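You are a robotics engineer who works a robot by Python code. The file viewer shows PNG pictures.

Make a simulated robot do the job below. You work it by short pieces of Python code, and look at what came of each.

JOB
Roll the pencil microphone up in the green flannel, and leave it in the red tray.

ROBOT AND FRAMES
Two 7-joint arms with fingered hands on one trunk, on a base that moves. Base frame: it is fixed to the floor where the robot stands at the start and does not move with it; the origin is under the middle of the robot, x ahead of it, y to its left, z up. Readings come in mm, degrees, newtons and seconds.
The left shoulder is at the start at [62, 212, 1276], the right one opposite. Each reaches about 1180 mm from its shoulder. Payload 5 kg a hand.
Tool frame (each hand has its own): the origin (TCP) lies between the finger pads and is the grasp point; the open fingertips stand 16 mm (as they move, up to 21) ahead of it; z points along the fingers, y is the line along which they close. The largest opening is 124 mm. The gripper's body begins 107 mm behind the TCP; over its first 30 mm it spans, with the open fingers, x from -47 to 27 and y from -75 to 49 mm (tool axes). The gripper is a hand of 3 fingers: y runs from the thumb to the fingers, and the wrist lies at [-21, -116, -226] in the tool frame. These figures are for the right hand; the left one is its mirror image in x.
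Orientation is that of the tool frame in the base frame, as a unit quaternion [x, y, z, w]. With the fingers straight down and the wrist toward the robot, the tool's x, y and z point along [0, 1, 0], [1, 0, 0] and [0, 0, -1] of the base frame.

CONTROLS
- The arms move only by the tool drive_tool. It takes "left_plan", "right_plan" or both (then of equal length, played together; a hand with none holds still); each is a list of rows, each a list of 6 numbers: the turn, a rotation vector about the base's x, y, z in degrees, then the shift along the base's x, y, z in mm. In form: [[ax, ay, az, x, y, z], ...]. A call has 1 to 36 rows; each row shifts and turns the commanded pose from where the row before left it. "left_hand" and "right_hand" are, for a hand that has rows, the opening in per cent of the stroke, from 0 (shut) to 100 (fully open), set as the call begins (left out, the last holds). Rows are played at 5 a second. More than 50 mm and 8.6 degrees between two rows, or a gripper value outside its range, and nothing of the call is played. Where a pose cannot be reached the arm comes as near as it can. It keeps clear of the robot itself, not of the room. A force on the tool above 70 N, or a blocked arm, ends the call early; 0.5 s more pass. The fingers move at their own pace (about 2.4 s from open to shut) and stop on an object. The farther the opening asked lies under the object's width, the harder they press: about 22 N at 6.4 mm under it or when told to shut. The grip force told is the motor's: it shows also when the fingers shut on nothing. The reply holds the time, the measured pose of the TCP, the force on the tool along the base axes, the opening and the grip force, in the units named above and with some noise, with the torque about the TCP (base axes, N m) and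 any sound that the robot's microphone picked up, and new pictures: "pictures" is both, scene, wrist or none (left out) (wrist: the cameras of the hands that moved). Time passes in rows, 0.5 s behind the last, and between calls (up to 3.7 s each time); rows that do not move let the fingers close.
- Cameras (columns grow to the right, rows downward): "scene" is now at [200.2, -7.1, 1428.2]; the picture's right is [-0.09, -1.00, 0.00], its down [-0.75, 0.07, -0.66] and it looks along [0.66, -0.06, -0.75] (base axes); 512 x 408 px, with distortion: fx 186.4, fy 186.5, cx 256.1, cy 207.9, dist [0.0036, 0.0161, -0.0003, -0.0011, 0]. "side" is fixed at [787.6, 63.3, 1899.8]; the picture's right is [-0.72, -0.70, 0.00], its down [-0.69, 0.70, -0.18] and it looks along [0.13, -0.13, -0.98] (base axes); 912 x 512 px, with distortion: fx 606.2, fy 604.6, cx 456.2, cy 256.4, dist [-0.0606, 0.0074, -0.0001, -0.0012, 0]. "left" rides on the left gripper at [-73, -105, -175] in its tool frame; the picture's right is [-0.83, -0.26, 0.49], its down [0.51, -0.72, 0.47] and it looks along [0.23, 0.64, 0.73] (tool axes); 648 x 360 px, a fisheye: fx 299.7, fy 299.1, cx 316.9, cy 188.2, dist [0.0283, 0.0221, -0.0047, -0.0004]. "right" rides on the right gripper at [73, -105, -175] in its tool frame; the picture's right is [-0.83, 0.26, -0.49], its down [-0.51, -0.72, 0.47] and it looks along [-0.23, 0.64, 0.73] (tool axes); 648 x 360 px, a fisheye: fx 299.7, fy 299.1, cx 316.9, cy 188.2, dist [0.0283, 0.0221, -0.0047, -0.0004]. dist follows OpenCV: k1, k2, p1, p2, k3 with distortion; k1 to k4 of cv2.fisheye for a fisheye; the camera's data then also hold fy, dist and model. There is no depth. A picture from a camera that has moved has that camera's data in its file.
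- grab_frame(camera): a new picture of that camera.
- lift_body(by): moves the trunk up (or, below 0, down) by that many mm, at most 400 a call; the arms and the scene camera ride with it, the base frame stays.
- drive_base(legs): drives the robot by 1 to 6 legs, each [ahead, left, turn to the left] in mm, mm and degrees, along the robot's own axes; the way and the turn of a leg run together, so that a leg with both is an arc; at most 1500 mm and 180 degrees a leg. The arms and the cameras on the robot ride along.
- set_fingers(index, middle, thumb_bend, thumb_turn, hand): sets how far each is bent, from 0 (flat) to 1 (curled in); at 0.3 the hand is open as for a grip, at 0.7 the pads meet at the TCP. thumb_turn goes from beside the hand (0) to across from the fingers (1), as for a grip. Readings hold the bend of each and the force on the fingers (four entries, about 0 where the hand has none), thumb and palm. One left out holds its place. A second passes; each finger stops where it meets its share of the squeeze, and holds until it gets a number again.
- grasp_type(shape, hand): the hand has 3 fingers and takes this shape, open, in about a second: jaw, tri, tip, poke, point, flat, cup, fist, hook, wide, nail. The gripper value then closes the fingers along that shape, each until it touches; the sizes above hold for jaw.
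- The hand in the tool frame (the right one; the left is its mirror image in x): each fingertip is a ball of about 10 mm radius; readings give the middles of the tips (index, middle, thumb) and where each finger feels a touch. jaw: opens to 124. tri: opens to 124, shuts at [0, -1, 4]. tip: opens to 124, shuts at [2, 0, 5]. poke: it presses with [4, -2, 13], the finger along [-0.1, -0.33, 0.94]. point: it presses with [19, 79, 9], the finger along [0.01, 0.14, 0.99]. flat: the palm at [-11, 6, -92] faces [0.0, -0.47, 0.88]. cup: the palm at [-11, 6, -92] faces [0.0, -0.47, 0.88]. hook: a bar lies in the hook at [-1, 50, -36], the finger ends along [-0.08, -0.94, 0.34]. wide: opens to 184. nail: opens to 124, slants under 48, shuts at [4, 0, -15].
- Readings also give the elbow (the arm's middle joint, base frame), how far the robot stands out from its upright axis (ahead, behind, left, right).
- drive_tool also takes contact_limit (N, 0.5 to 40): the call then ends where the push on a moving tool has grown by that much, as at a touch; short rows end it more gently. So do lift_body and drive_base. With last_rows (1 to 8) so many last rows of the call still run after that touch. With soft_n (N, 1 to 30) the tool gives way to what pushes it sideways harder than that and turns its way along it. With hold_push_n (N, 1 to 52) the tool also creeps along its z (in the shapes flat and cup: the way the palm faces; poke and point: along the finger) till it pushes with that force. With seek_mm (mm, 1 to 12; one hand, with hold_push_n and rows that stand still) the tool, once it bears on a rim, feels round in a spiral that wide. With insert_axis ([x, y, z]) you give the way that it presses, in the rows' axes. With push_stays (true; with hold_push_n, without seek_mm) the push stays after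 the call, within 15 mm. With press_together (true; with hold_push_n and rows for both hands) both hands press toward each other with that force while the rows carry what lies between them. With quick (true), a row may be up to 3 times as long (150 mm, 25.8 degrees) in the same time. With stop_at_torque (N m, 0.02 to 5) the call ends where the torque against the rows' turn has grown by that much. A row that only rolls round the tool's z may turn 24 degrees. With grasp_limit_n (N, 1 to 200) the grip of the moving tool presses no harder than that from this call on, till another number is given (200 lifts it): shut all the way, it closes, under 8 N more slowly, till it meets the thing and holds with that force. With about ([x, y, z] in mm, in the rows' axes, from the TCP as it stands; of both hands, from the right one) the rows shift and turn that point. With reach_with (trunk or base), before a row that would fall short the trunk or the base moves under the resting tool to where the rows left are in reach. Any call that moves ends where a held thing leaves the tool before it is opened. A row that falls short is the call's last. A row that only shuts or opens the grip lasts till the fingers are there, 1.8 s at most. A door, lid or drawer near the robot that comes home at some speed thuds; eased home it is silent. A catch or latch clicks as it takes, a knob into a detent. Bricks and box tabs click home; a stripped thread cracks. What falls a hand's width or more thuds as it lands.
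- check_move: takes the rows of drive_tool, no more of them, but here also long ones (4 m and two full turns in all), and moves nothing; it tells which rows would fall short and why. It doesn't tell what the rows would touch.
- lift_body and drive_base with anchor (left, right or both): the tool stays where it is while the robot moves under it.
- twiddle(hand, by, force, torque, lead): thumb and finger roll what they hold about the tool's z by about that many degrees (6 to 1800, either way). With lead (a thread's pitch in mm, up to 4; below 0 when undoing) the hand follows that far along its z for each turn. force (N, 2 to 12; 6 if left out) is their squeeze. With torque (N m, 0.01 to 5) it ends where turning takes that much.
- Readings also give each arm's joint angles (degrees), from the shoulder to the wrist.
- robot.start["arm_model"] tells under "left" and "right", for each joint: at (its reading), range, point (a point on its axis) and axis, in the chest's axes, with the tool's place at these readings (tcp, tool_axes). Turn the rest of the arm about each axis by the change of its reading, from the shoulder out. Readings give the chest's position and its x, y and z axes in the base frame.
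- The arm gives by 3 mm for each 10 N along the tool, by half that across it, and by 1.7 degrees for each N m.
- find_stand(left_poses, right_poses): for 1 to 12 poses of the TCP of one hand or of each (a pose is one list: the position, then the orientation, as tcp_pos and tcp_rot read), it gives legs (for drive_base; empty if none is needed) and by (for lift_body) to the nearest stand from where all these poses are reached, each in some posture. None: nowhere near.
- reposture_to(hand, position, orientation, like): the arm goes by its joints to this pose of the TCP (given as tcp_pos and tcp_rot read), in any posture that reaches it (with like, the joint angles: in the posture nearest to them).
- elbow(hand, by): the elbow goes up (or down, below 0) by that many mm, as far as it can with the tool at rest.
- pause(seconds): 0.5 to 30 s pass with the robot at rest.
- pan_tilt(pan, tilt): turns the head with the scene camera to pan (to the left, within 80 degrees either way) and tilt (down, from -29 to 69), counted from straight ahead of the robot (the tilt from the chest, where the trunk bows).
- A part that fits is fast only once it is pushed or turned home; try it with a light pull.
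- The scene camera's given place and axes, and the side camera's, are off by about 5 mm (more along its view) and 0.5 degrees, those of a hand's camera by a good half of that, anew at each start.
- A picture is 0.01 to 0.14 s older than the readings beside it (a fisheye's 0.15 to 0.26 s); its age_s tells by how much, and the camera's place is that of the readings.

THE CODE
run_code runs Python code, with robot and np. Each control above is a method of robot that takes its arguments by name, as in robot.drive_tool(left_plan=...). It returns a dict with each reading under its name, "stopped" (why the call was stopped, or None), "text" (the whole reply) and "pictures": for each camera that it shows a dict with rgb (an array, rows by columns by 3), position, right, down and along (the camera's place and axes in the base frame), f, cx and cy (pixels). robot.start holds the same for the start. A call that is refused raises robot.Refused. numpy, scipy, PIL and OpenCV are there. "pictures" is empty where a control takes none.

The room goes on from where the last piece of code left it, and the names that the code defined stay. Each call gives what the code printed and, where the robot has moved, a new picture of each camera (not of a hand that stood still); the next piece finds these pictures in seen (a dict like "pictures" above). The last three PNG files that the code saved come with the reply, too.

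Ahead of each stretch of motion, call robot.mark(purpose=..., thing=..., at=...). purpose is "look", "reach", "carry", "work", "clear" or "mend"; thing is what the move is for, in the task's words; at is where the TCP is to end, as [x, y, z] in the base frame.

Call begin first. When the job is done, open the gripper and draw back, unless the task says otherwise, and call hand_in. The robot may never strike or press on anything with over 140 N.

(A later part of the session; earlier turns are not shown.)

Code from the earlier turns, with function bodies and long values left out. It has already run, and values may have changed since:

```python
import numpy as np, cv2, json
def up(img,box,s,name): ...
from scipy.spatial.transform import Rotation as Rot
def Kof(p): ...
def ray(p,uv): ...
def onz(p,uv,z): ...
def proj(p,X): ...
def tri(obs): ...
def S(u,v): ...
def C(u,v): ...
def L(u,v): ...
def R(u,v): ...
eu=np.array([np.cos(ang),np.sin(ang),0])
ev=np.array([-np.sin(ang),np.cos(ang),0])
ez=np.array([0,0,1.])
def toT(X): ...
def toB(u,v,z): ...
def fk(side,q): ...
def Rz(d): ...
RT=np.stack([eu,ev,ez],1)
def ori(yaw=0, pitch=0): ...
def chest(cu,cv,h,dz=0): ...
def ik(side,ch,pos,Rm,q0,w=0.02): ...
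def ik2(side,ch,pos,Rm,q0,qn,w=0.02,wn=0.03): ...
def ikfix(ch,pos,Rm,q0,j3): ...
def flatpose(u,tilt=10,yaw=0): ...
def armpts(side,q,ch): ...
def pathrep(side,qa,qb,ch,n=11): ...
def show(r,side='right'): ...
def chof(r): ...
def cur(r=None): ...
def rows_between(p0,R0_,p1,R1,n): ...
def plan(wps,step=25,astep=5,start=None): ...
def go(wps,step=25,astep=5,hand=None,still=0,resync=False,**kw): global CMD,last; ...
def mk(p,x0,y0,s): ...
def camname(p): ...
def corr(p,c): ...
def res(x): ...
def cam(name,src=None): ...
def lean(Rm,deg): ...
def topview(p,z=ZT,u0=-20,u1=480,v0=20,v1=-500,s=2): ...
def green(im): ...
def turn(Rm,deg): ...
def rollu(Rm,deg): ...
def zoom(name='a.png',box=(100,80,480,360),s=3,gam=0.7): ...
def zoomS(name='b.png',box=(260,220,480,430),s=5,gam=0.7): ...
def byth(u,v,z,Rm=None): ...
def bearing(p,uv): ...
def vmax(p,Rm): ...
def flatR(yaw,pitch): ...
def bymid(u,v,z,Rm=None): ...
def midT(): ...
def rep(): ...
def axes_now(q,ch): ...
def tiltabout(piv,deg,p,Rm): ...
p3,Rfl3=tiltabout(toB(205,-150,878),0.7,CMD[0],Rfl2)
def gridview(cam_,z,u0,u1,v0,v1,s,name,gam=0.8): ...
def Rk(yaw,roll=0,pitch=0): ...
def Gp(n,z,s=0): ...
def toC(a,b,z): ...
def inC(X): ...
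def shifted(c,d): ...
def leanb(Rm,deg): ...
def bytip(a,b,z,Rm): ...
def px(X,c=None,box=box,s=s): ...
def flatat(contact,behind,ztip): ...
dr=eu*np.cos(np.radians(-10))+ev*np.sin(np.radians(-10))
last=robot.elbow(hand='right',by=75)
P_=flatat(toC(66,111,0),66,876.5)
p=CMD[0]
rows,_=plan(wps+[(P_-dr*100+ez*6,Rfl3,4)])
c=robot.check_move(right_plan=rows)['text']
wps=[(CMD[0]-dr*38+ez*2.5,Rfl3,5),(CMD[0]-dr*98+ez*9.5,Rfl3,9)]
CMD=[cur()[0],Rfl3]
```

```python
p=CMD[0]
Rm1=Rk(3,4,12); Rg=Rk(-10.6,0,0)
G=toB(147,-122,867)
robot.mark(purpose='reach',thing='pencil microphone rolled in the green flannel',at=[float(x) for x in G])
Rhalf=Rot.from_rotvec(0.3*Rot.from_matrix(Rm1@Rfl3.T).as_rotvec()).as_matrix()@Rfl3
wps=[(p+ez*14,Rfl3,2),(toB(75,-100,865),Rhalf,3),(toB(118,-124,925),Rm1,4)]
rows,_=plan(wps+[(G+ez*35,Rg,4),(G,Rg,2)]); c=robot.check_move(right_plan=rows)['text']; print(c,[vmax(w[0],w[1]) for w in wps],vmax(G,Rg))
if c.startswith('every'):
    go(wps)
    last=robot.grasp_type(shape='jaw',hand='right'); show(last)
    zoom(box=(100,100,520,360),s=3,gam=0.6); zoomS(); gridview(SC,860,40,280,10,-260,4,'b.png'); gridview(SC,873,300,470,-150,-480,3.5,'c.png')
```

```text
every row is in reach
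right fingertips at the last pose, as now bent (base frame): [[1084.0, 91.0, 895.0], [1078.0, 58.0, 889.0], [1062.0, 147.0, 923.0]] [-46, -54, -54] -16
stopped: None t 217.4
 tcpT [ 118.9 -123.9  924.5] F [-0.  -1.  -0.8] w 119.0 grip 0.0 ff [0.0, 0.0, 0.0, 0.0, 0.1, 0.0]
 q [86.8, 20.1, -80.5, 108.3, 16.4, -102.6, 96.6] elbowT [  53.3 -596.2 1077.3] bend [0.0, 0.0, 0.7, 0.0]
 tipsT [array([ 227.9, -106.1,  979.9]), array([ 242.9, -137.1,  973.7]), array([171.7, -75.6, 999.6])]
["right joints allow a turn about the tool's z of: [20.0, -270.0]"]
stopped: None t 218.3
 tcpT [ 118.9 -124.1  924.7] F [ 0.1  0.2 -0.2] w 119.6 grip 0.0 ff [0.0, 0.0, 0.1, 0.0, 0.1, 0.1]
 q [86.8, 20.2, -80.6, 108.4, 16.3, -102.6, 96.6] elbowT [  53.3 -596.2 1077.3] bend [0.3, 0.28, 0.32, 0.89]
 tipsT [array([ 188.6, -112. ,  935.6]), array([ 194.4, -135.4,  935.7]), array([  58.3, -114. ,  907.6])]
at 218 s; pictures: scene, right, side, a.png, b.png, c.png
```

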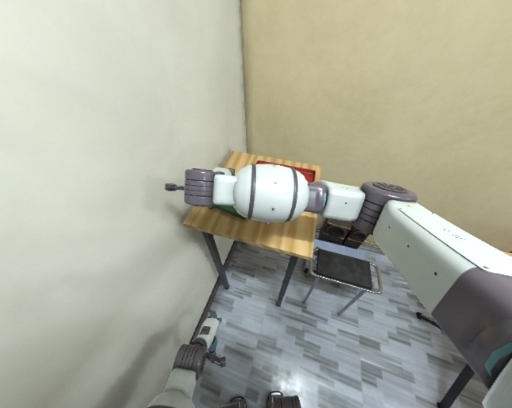

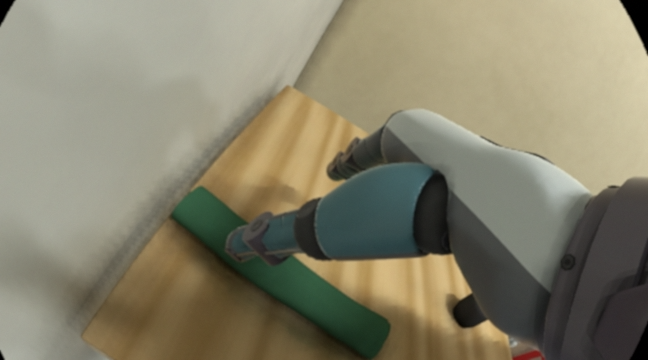

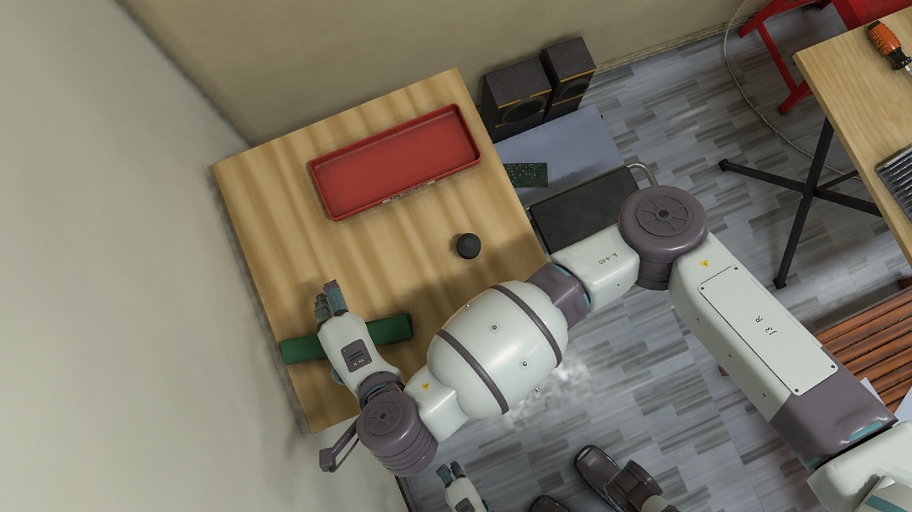

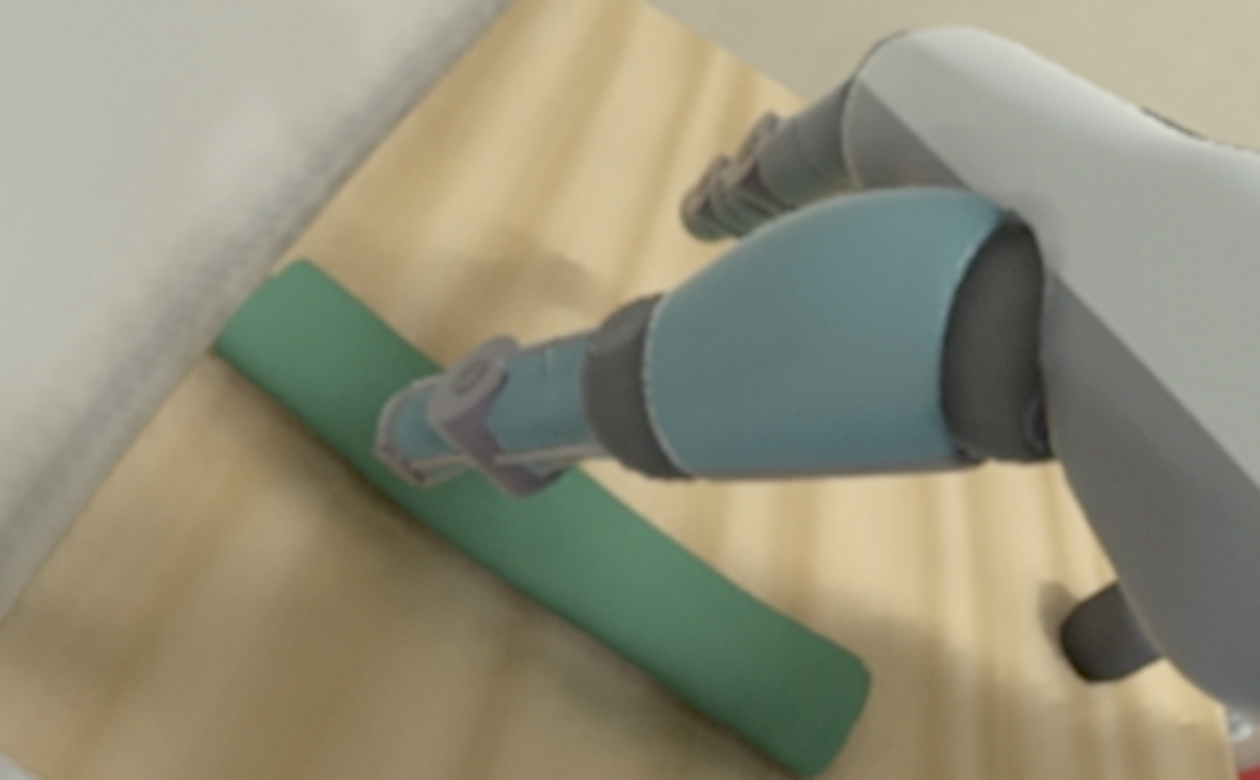

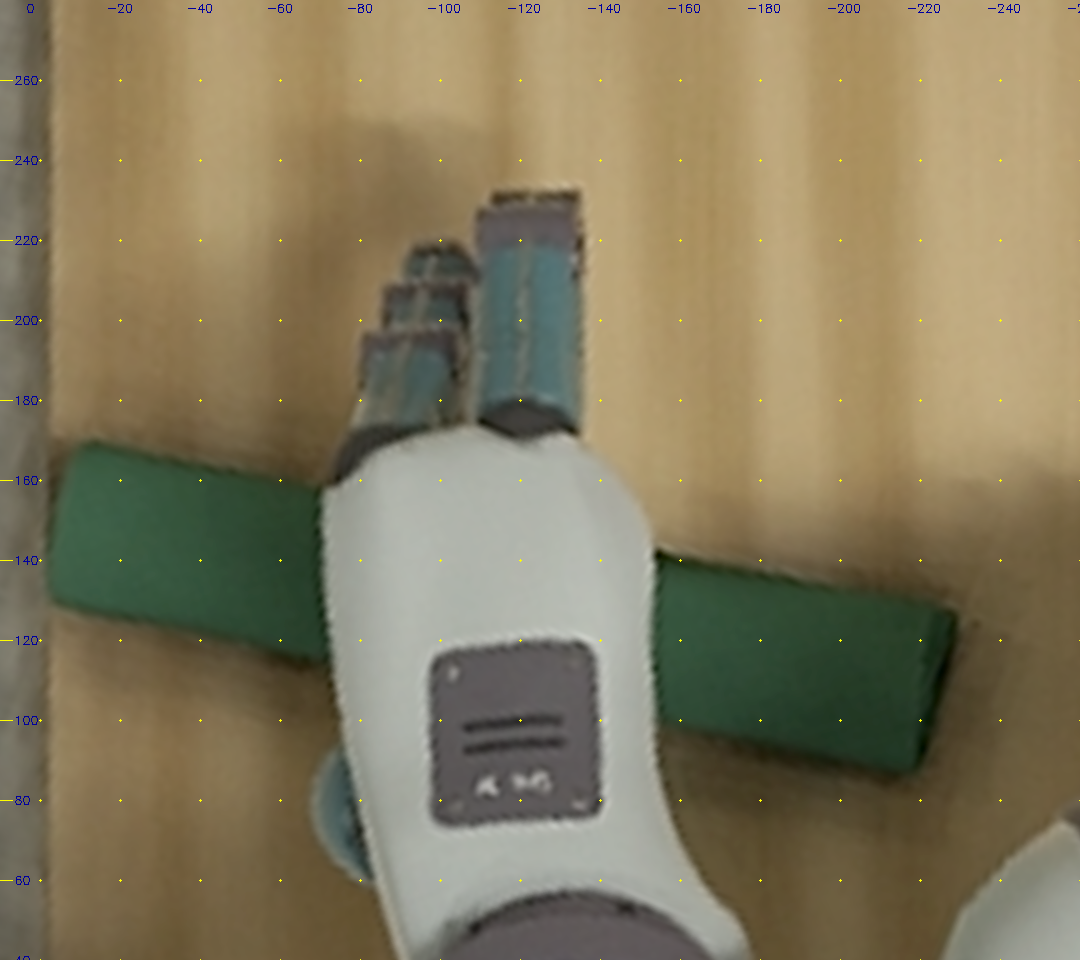

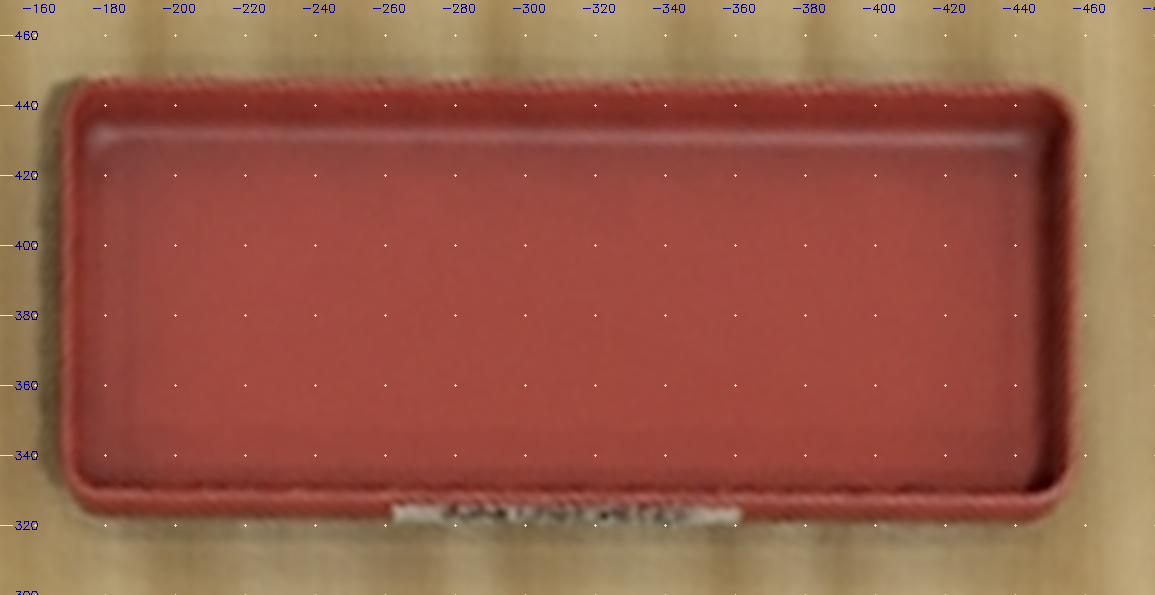

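```python
CMD=list(cur())
Rg=Rk(-11,0,0)
G=toB(134,-118,867)
robot.mark(purpose='reach',thing='pencil microphone rolled in the green flannel',at=[float(x) for x in G])
for pit in (0,2,4):
    Rg=Rk(-11,0,pit)
    wps=[(G+ez*45-eu*3,Rk(-7,1,4+pit/2),3),(G+ez*28,Rg,2)]
    rows,_=plan(wps+[(G,Rg,3),(G+ez*50,Rg,3)]); c=robot.check_move(right_plan=rows)['text']; print(pit,c,vmax(G,Rg))
    if c.startswith('every'): break
if c.startswith('every'):
    go(wps,hand=54,still=1); print(last['right_fingertips'])
    zoom(box=(130,130,500,360),s=3,gam=0.6); gridview(RC,864,60,220,10,-260,4,'b.png')
```

```text
0 every row is in reach
right fingertips at the last pose, as now bent (base frame): [[1029.0, 120.0, 912.0], [1020.0, 97.0, 912.0], [918.0, 195.0, 911.0]] -12
stopped: None t 220.1
 tcpT [ 133.5 -117.3  893.4] F [-0.5  0.3 -0.1] w 67.3 grip 0.1 ff [0.0, 0.0, 0.0, 0.0, 0.0, 0.0]
 q [85.1, 14.5, -74.2, 96.1, 26.3, -109.0, 99.1] elbowT [  41.6 -553.8 1059.5] bend [0.48, 0.49, 0.48, 1.0]
 tipsT [array([ 178.3, -117.3,  888.1]), array([ 172.6, -140.8,  887.9]), array([  90.7, -109.6,  890.4])]
["right joints allow a turn about the tool's z of: [70.0, -260.0]"]
[[8.6, 44.0, 5.0], [-15.6, 42.9, 5.2], [-0.7, -43.5, 3.3]]
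at 220 s; pictures: scene, right, side, a.png, b.png
```

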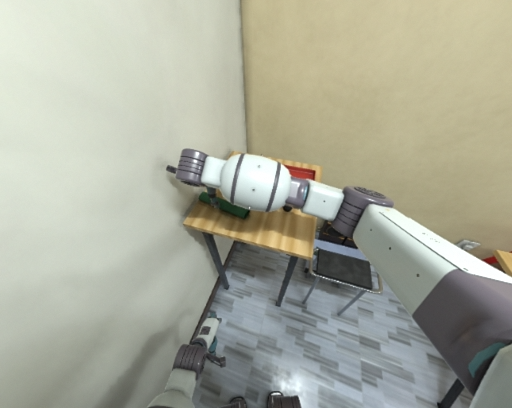

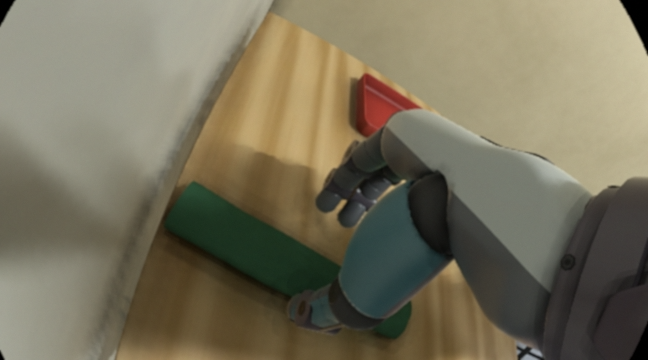

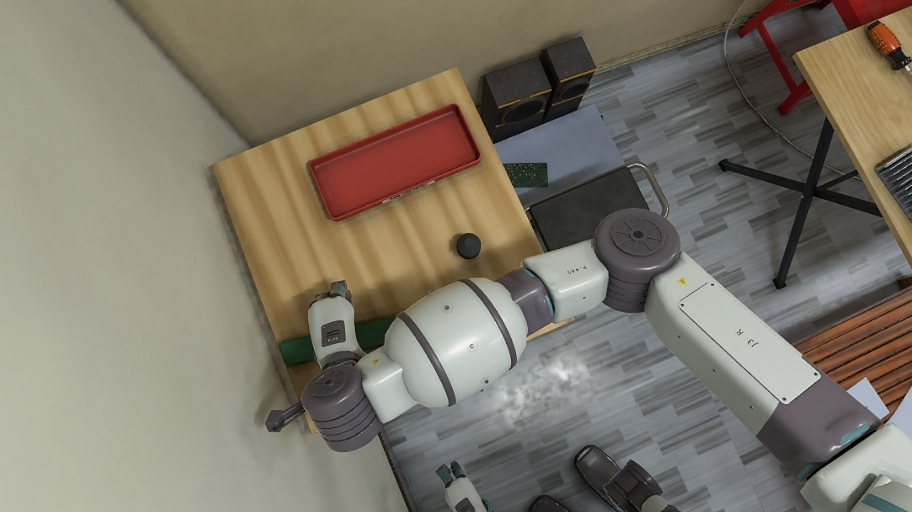

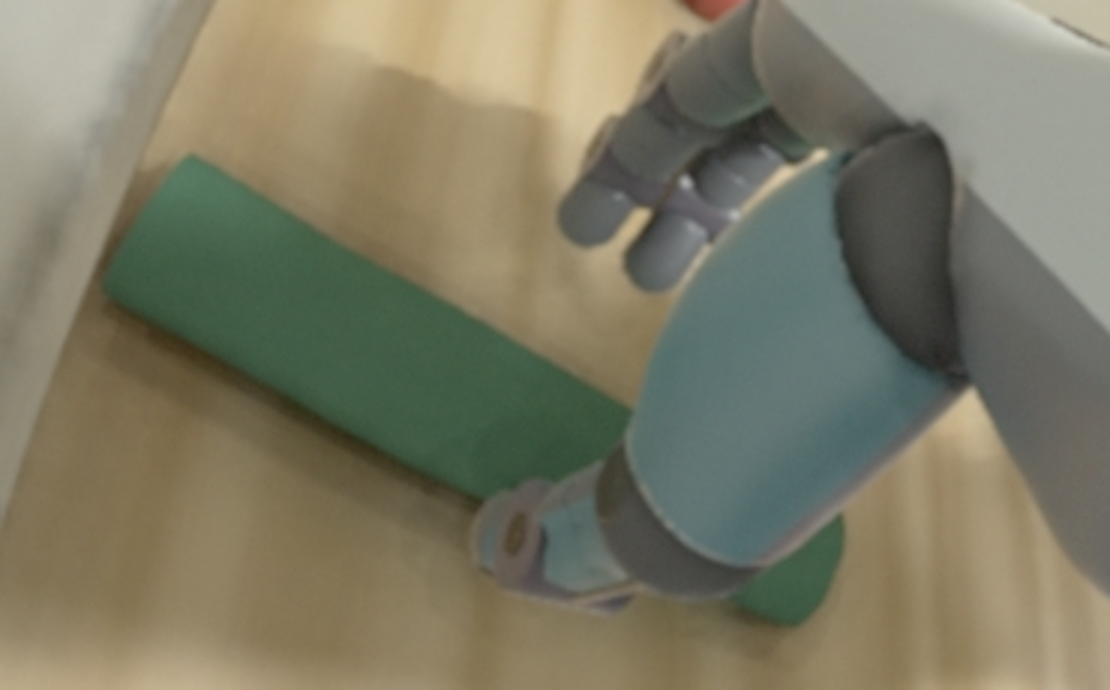

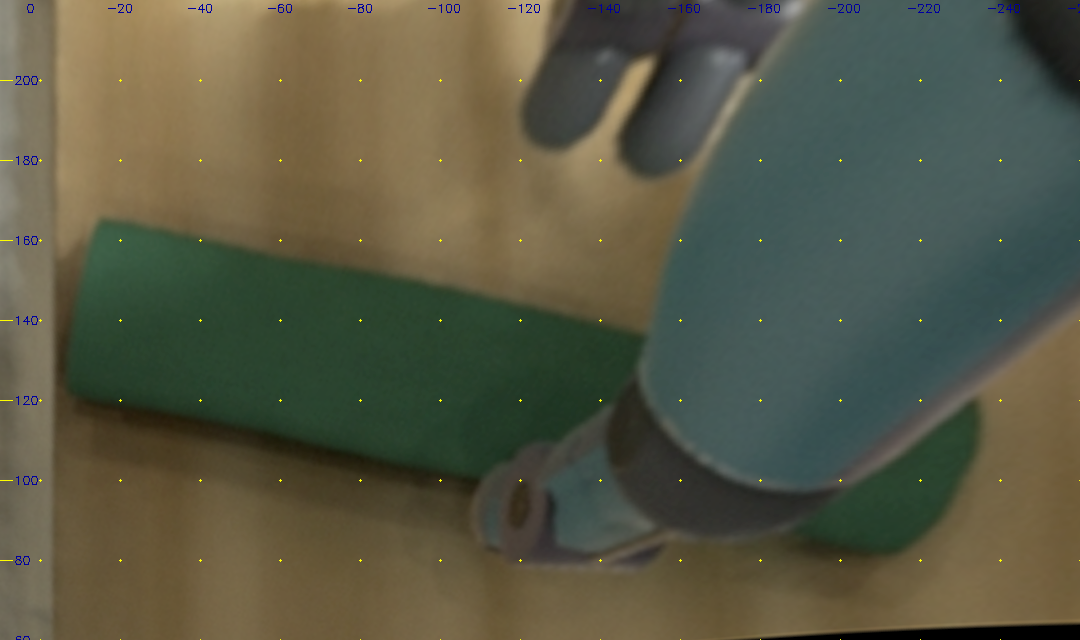

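```python
Rg=Rk(-11,0,1)
G=toB(128,-119,867.5)
wps=[(G+ez*12,Rg,2),(G,Rg,2)]
rows,_=plan(wps); c=robot.check_move(right_plan=rows)['text']; print(c)
if c.startswith('every'):
    go(wps,still=1)
    zoom(name='c.png',box=(130,130,500,360),s=3,gam=0.6)
    if abs(last['right_ft_force'][2])<3:
        last=robot.drive_tool(right_plan=[[0.]*6]*5,right_hand=0,grasp_limit_n=15); show(last)
        zoom(box=(130,130,500,360),s=3,gam=0.6); zoomS(); gridview(SC,860,40,280,10,-260,4,'b.png')
```

```text
every row is in reach
right fingertips at the last pose, as now bent (base frame): [[1000.0, 135.0, 862.0], [987.0, 116.0, 862.0], [922.0, 176.0, 862.0]]
stopped: None t 221.3
 tcpT [ 128.1 -118.9  865.8] F [ 0.3 -0.2  0. ] w 66.9 grip 0.1 ff [0.0, 0.1, 0.0, 0.0, 0.5, 0.1]
 q [83.2, 14.5, -75.7, 95.8, 23.6, -107.7, 100.1] elbowT [  38.8 -556.7 1044.5] bend [0.48, 0.49, 0.48, 1.0]
 tipsT [array([ 171.7, -119.6,  861.9]), array([ 167.3, -142.5,  861.2]), array([  85.3, -111.2,  861.9])]
["right joints allow a turn about the tool's z of: [70.0, -260.0]"]
stopped: None t 223.8
 tcpT [ 127.4 -119.7  866.8] F [-0.5 -0.1  2.1] w 14.6 grip 14.8 ff [0.1, 0.1, 0.0, 0.1, 0.7, 0.1]
 q [83.2, 14.5, -75.7, 95.9, 23.7, -107.8, 100.1] elbowT [  38.8 -556.7 1044.5] bend [0.65, 0.66, 0.61, 1.0]
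 tipsT [array([ 145.4, -115.6,  861.1]), array([ 138.3, -138.2,  861.2]), array([  99.4, -114.7,  862.6])]
at 224 s; pictures: scene, right, side, c.png, a.png, b.png
```

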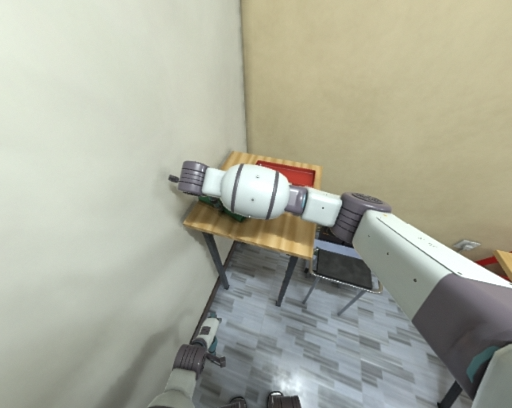

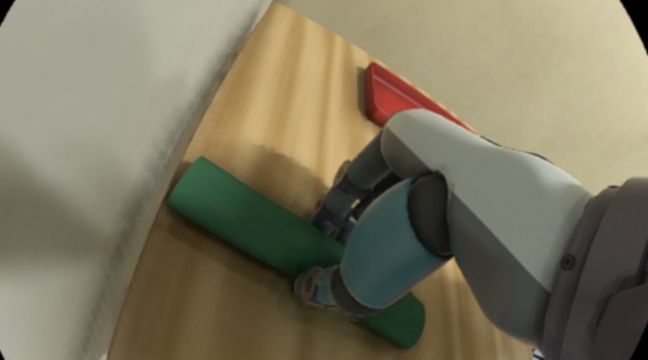

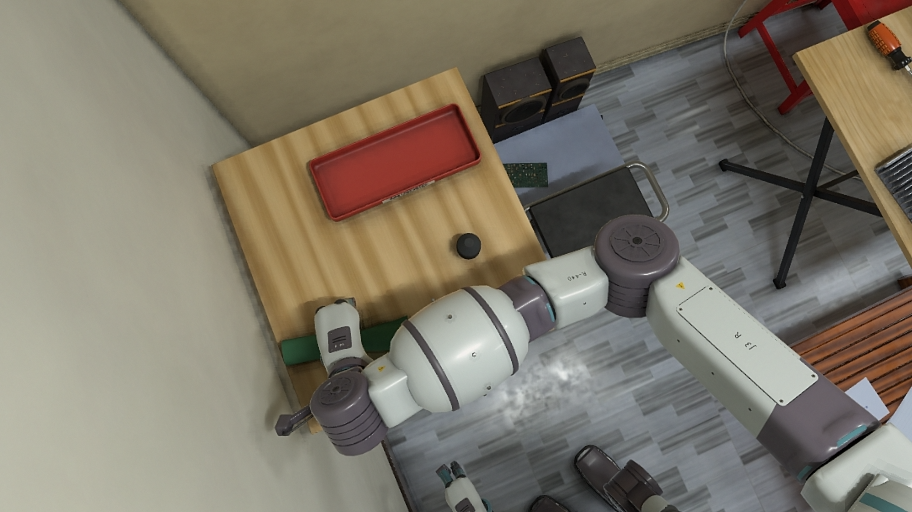

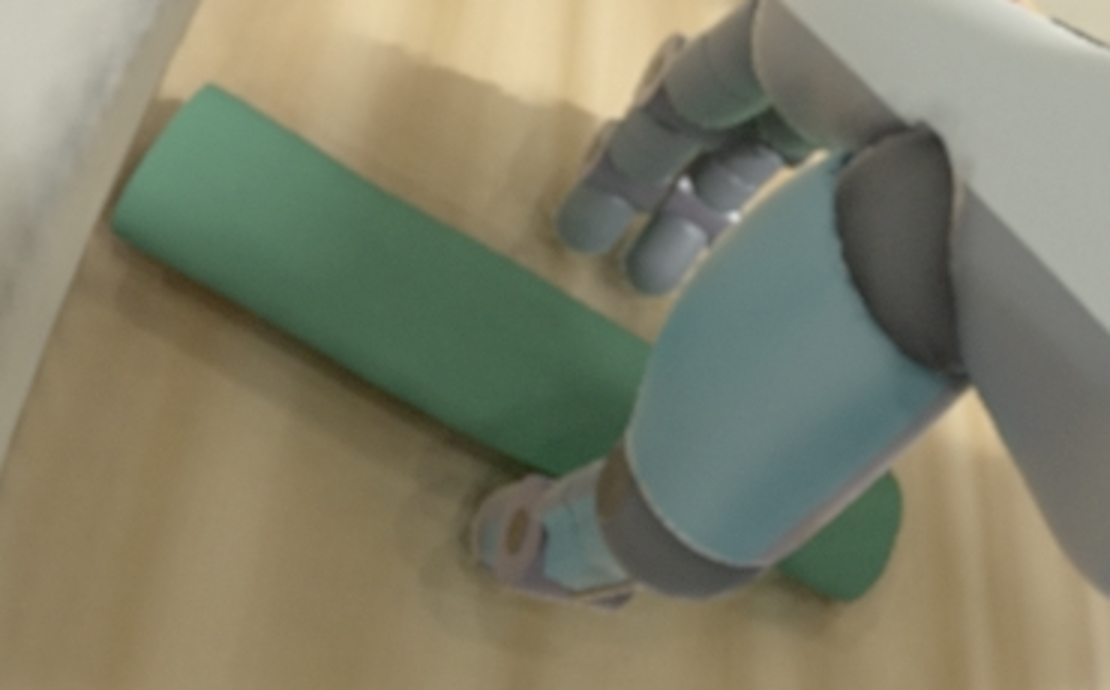

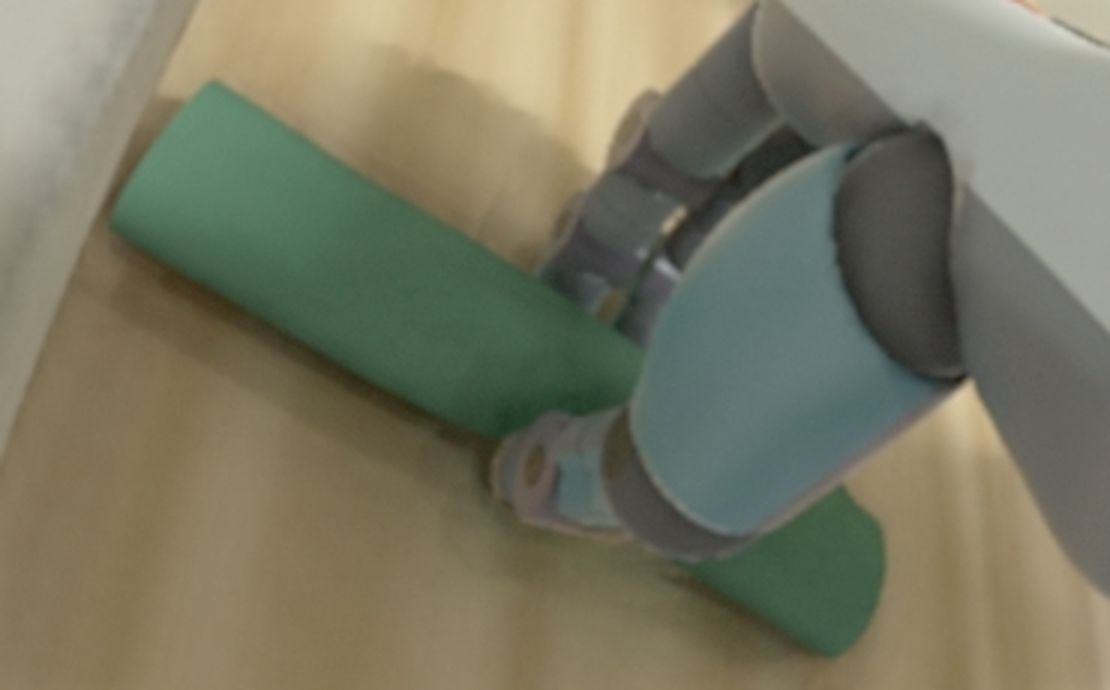

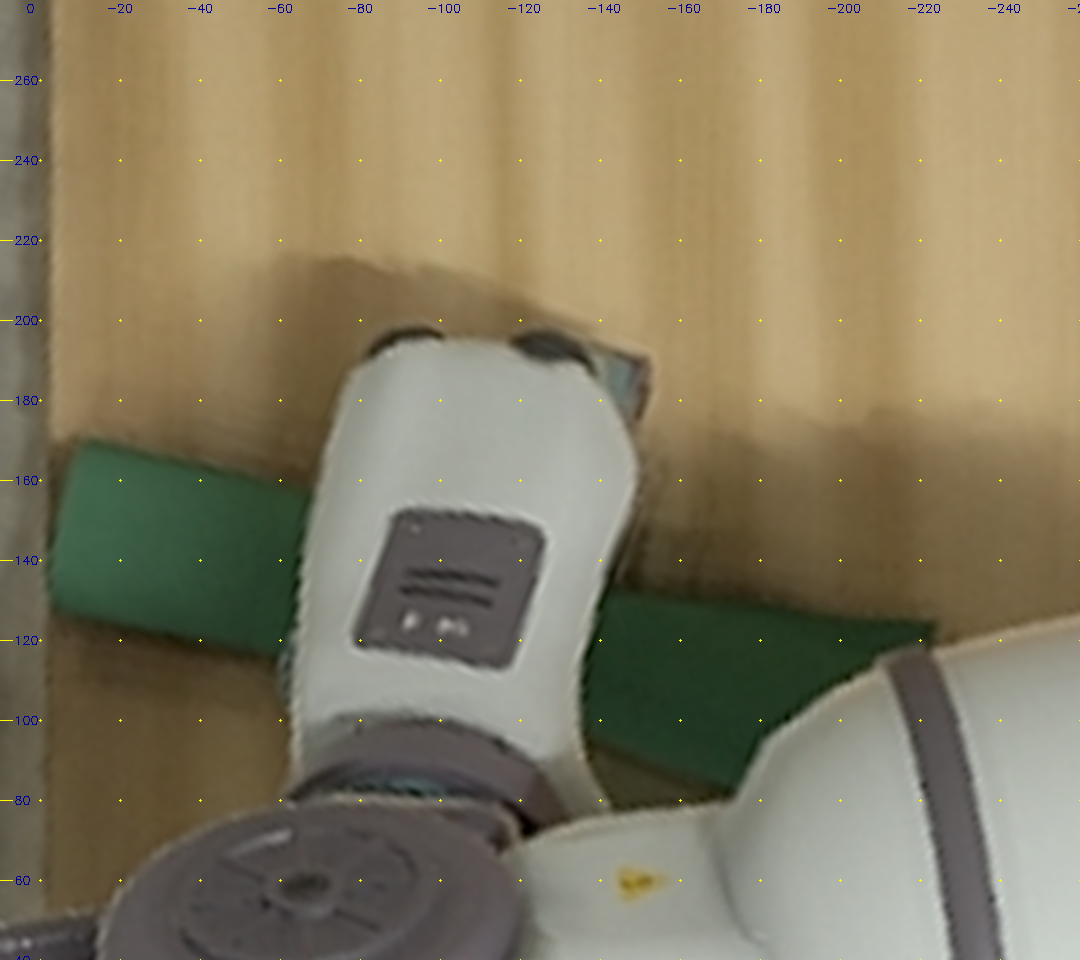

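```python
robot.mark(purpose='carry',thing='pencil microphone rolled in the green flannel, to the red tray',at=[float(x) for x in toB(398,-311,870)])
CMD=[cur()[0],Rg]
wps=[(toB(129,-120,880),Rg,2),(toB(140,-126,903),Rk(-9,0,1),2),(toB(170,-145,922),Rk(-5,0,1),3)]
rows,_=plan(wps); c=robot.check_move(right_plan=rows)['text']; print(c)
if c.startswith('every'):
    go(wps,still=3)
    zoom(box=(130,130,500,360),s=3,gam=0.6); zoomS(box=(240,230,460,410))
    im=robot.grab_frame(camera='scene')['pictures']['scene']; up(im['rgb'],(180,140,300,230),8,'c.png')
```

```text
every row is in reach
right fingertips at the last pose, as now bent (base frame): [[1007.0, 113.0, 916.0], [994.0, 92.0, 915.0], [964.0, 126.0, 917.0]]
stopped: None t 226.4
 tcpT [ 170.  -143.3  921.8] F [ 0.9  0.  -0.5] w 14.5 grip 15.5 ff [0.0, 0.0, 0.1, 0.1, 0.2, 0.1]
 q [87.4, 19.5, -73.7, 98.3, 27.8, -104.3, 92.2] elbowT [  57.2 -592.4 1084.3] bend [0.65, 0.66, 0.61, 1.0]
 tipsT [array([ 187.5, -137.3,  916.1]), array([ 182.8, -160.5,  916.3]), array([ 143.6, -141. ,  917.2])]
["right joints allow a turn about the tool's z of: [80.0, -250.0]"]
at 227 s; pictures: scene, right, side, a.png, b.png, c.png
```

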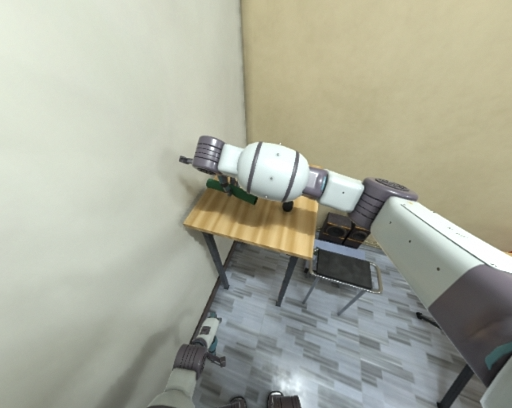

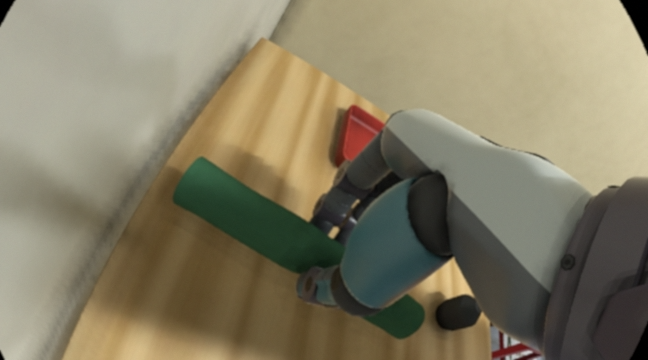

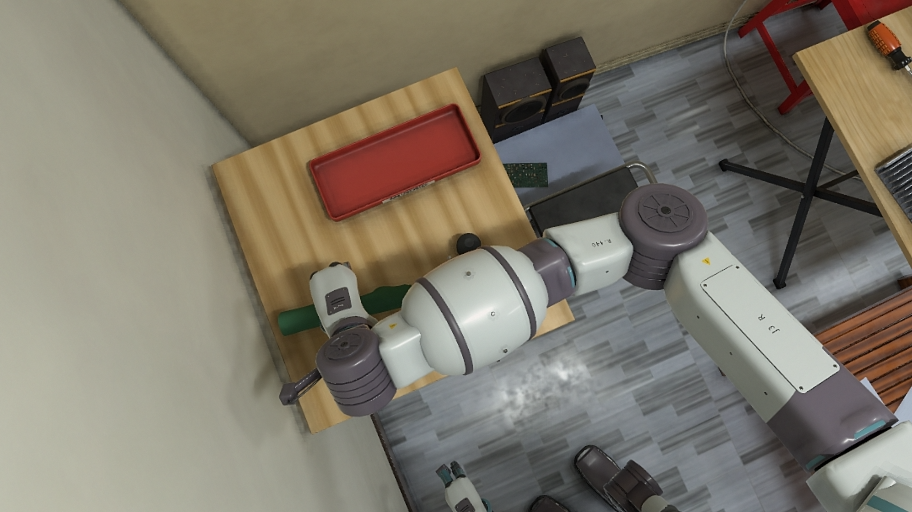

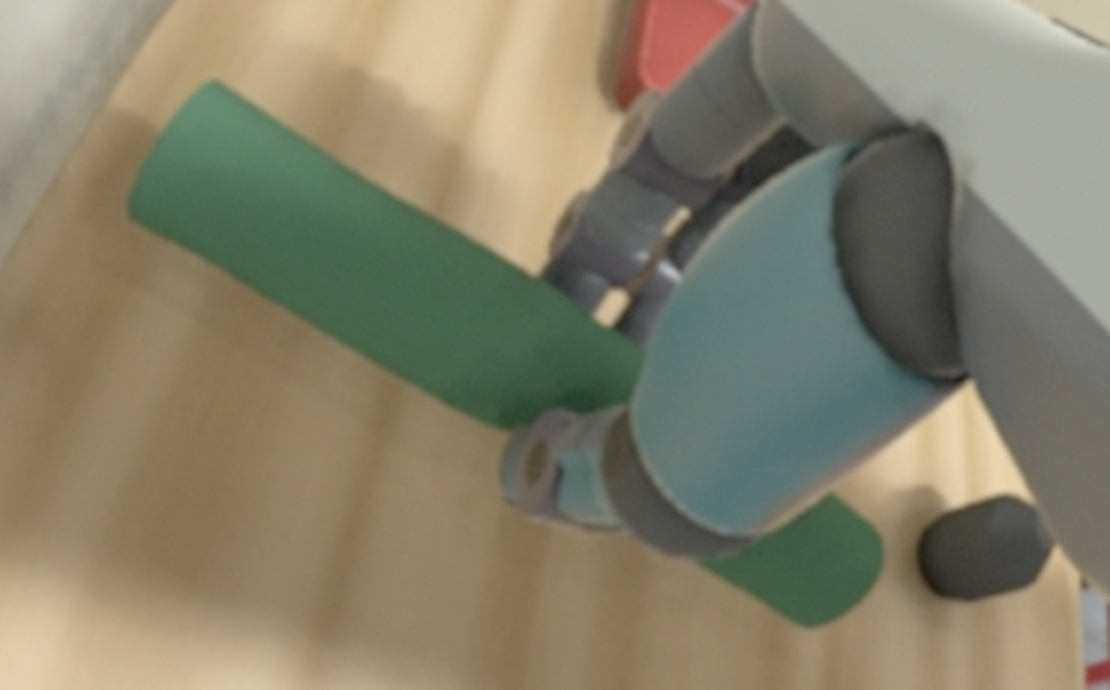

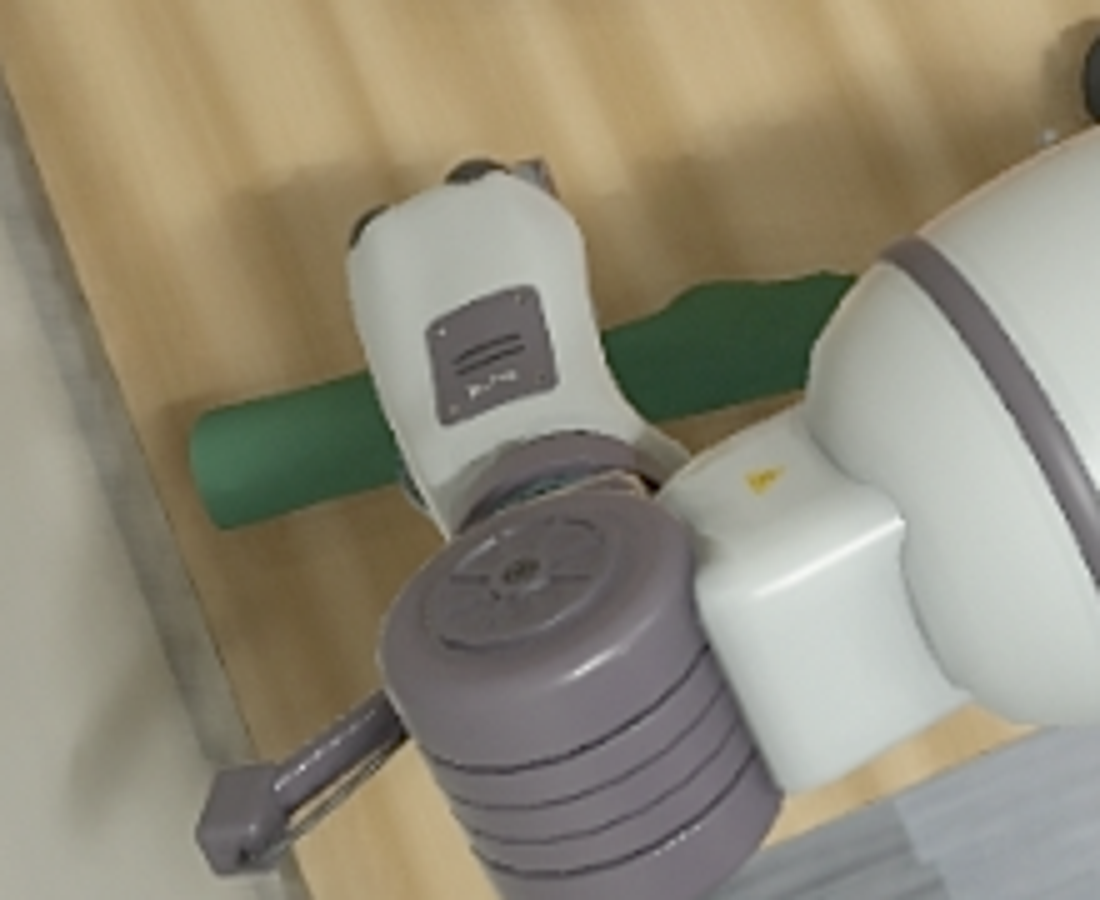

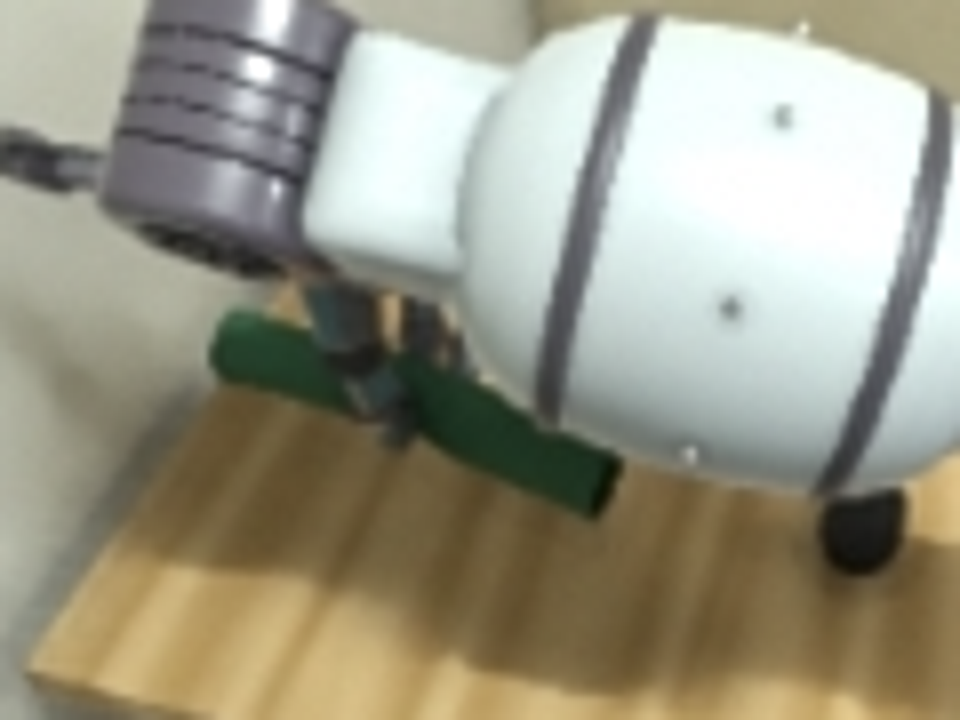

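```python
Rr=mk(RC,130,130,3)
Le=onz(*Rr(170,146),918); Re=onz(*Rr(845,562),918); print(toT(Le),toT(Re))
ax=(Le-Re)/np.linalg.norm(Le-Re); yw=np.degrees(np.arctan2(-(ax@eu),ax@ev)); p,Rm=cur(); mid_tool=Rm.T@(0.5*(Le+Re)-p); print(yw,mid_tool)
Rt_=Rk(-5-yw-0.5,0,1)
off=(Rt_@mid_tool)@RT; print(off)
vT=-314-off[1]
wps=[(toB(240,-195,932),Rk(-2,0,1),3),(toB(320,-265,930),Rt_,4),(toB(362,vT+8,915),Rt_,2),(toB(374,vT,898),Rt_,2)]
down=[(toB(382,vT,882),Rt_,2),(toB(392,vT,875),Rt_,2),(toB(399,vT,872),Rt_,2)]
rows,_=plan(wps+down); c=robot.check_move(right_plan=rows)['text']; print(c,vT)
if c.startswith('every'):
    go(wps,still=1)
    zoom(box=(100,100,520,360),s=3,gam=0.6); zoomS(); gridview(SC,873,280,480,-140,-490,3,'b.png'); gridview(RC,873,280,480,-140,-490,3,'c.png')
```

```text
[176.4 -38.2 918. ] [ 144.2 -238.9  918. ]
-9.12508435077128 [  3.8 -10.2   3.6]
[-10.4   3.2  -3.8]
every row is in reach
right fingertips at the last pose, as now bent (base frame): [[1153.0, -131.0, 866.0], [1144.0, -153.0, 865.0], [1109.0, -124.0, 867.0]] -317.19707790087614
stopped: None t 233.9
 tcpT [ 374.8 -317.   896.9] F [-0.3  0.2 -1.6] w 14.2 grip 15.1 ff [0.0, 0.1, 0.0, 0.0, 0.1, 0.0]
 q [87.8, 37.6, -70.0, 87.5, 34.7, -76.9, 67.9] elbowT [  60.  -741.5 1112.3] bend [0.65, 0.66, 0.61, 1.0]
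 tipsT [array([ 391.2, -308.5,  891.3]), array([ 390. , -332.2,  891.4]), array([ 348.3, -318.7,  892.2])]
["right joints allow a turn about the tool's z of: [130.0, -150.0]"]
at 234 s; pictures: scene, right, side, a.png, b.png, c.png
```

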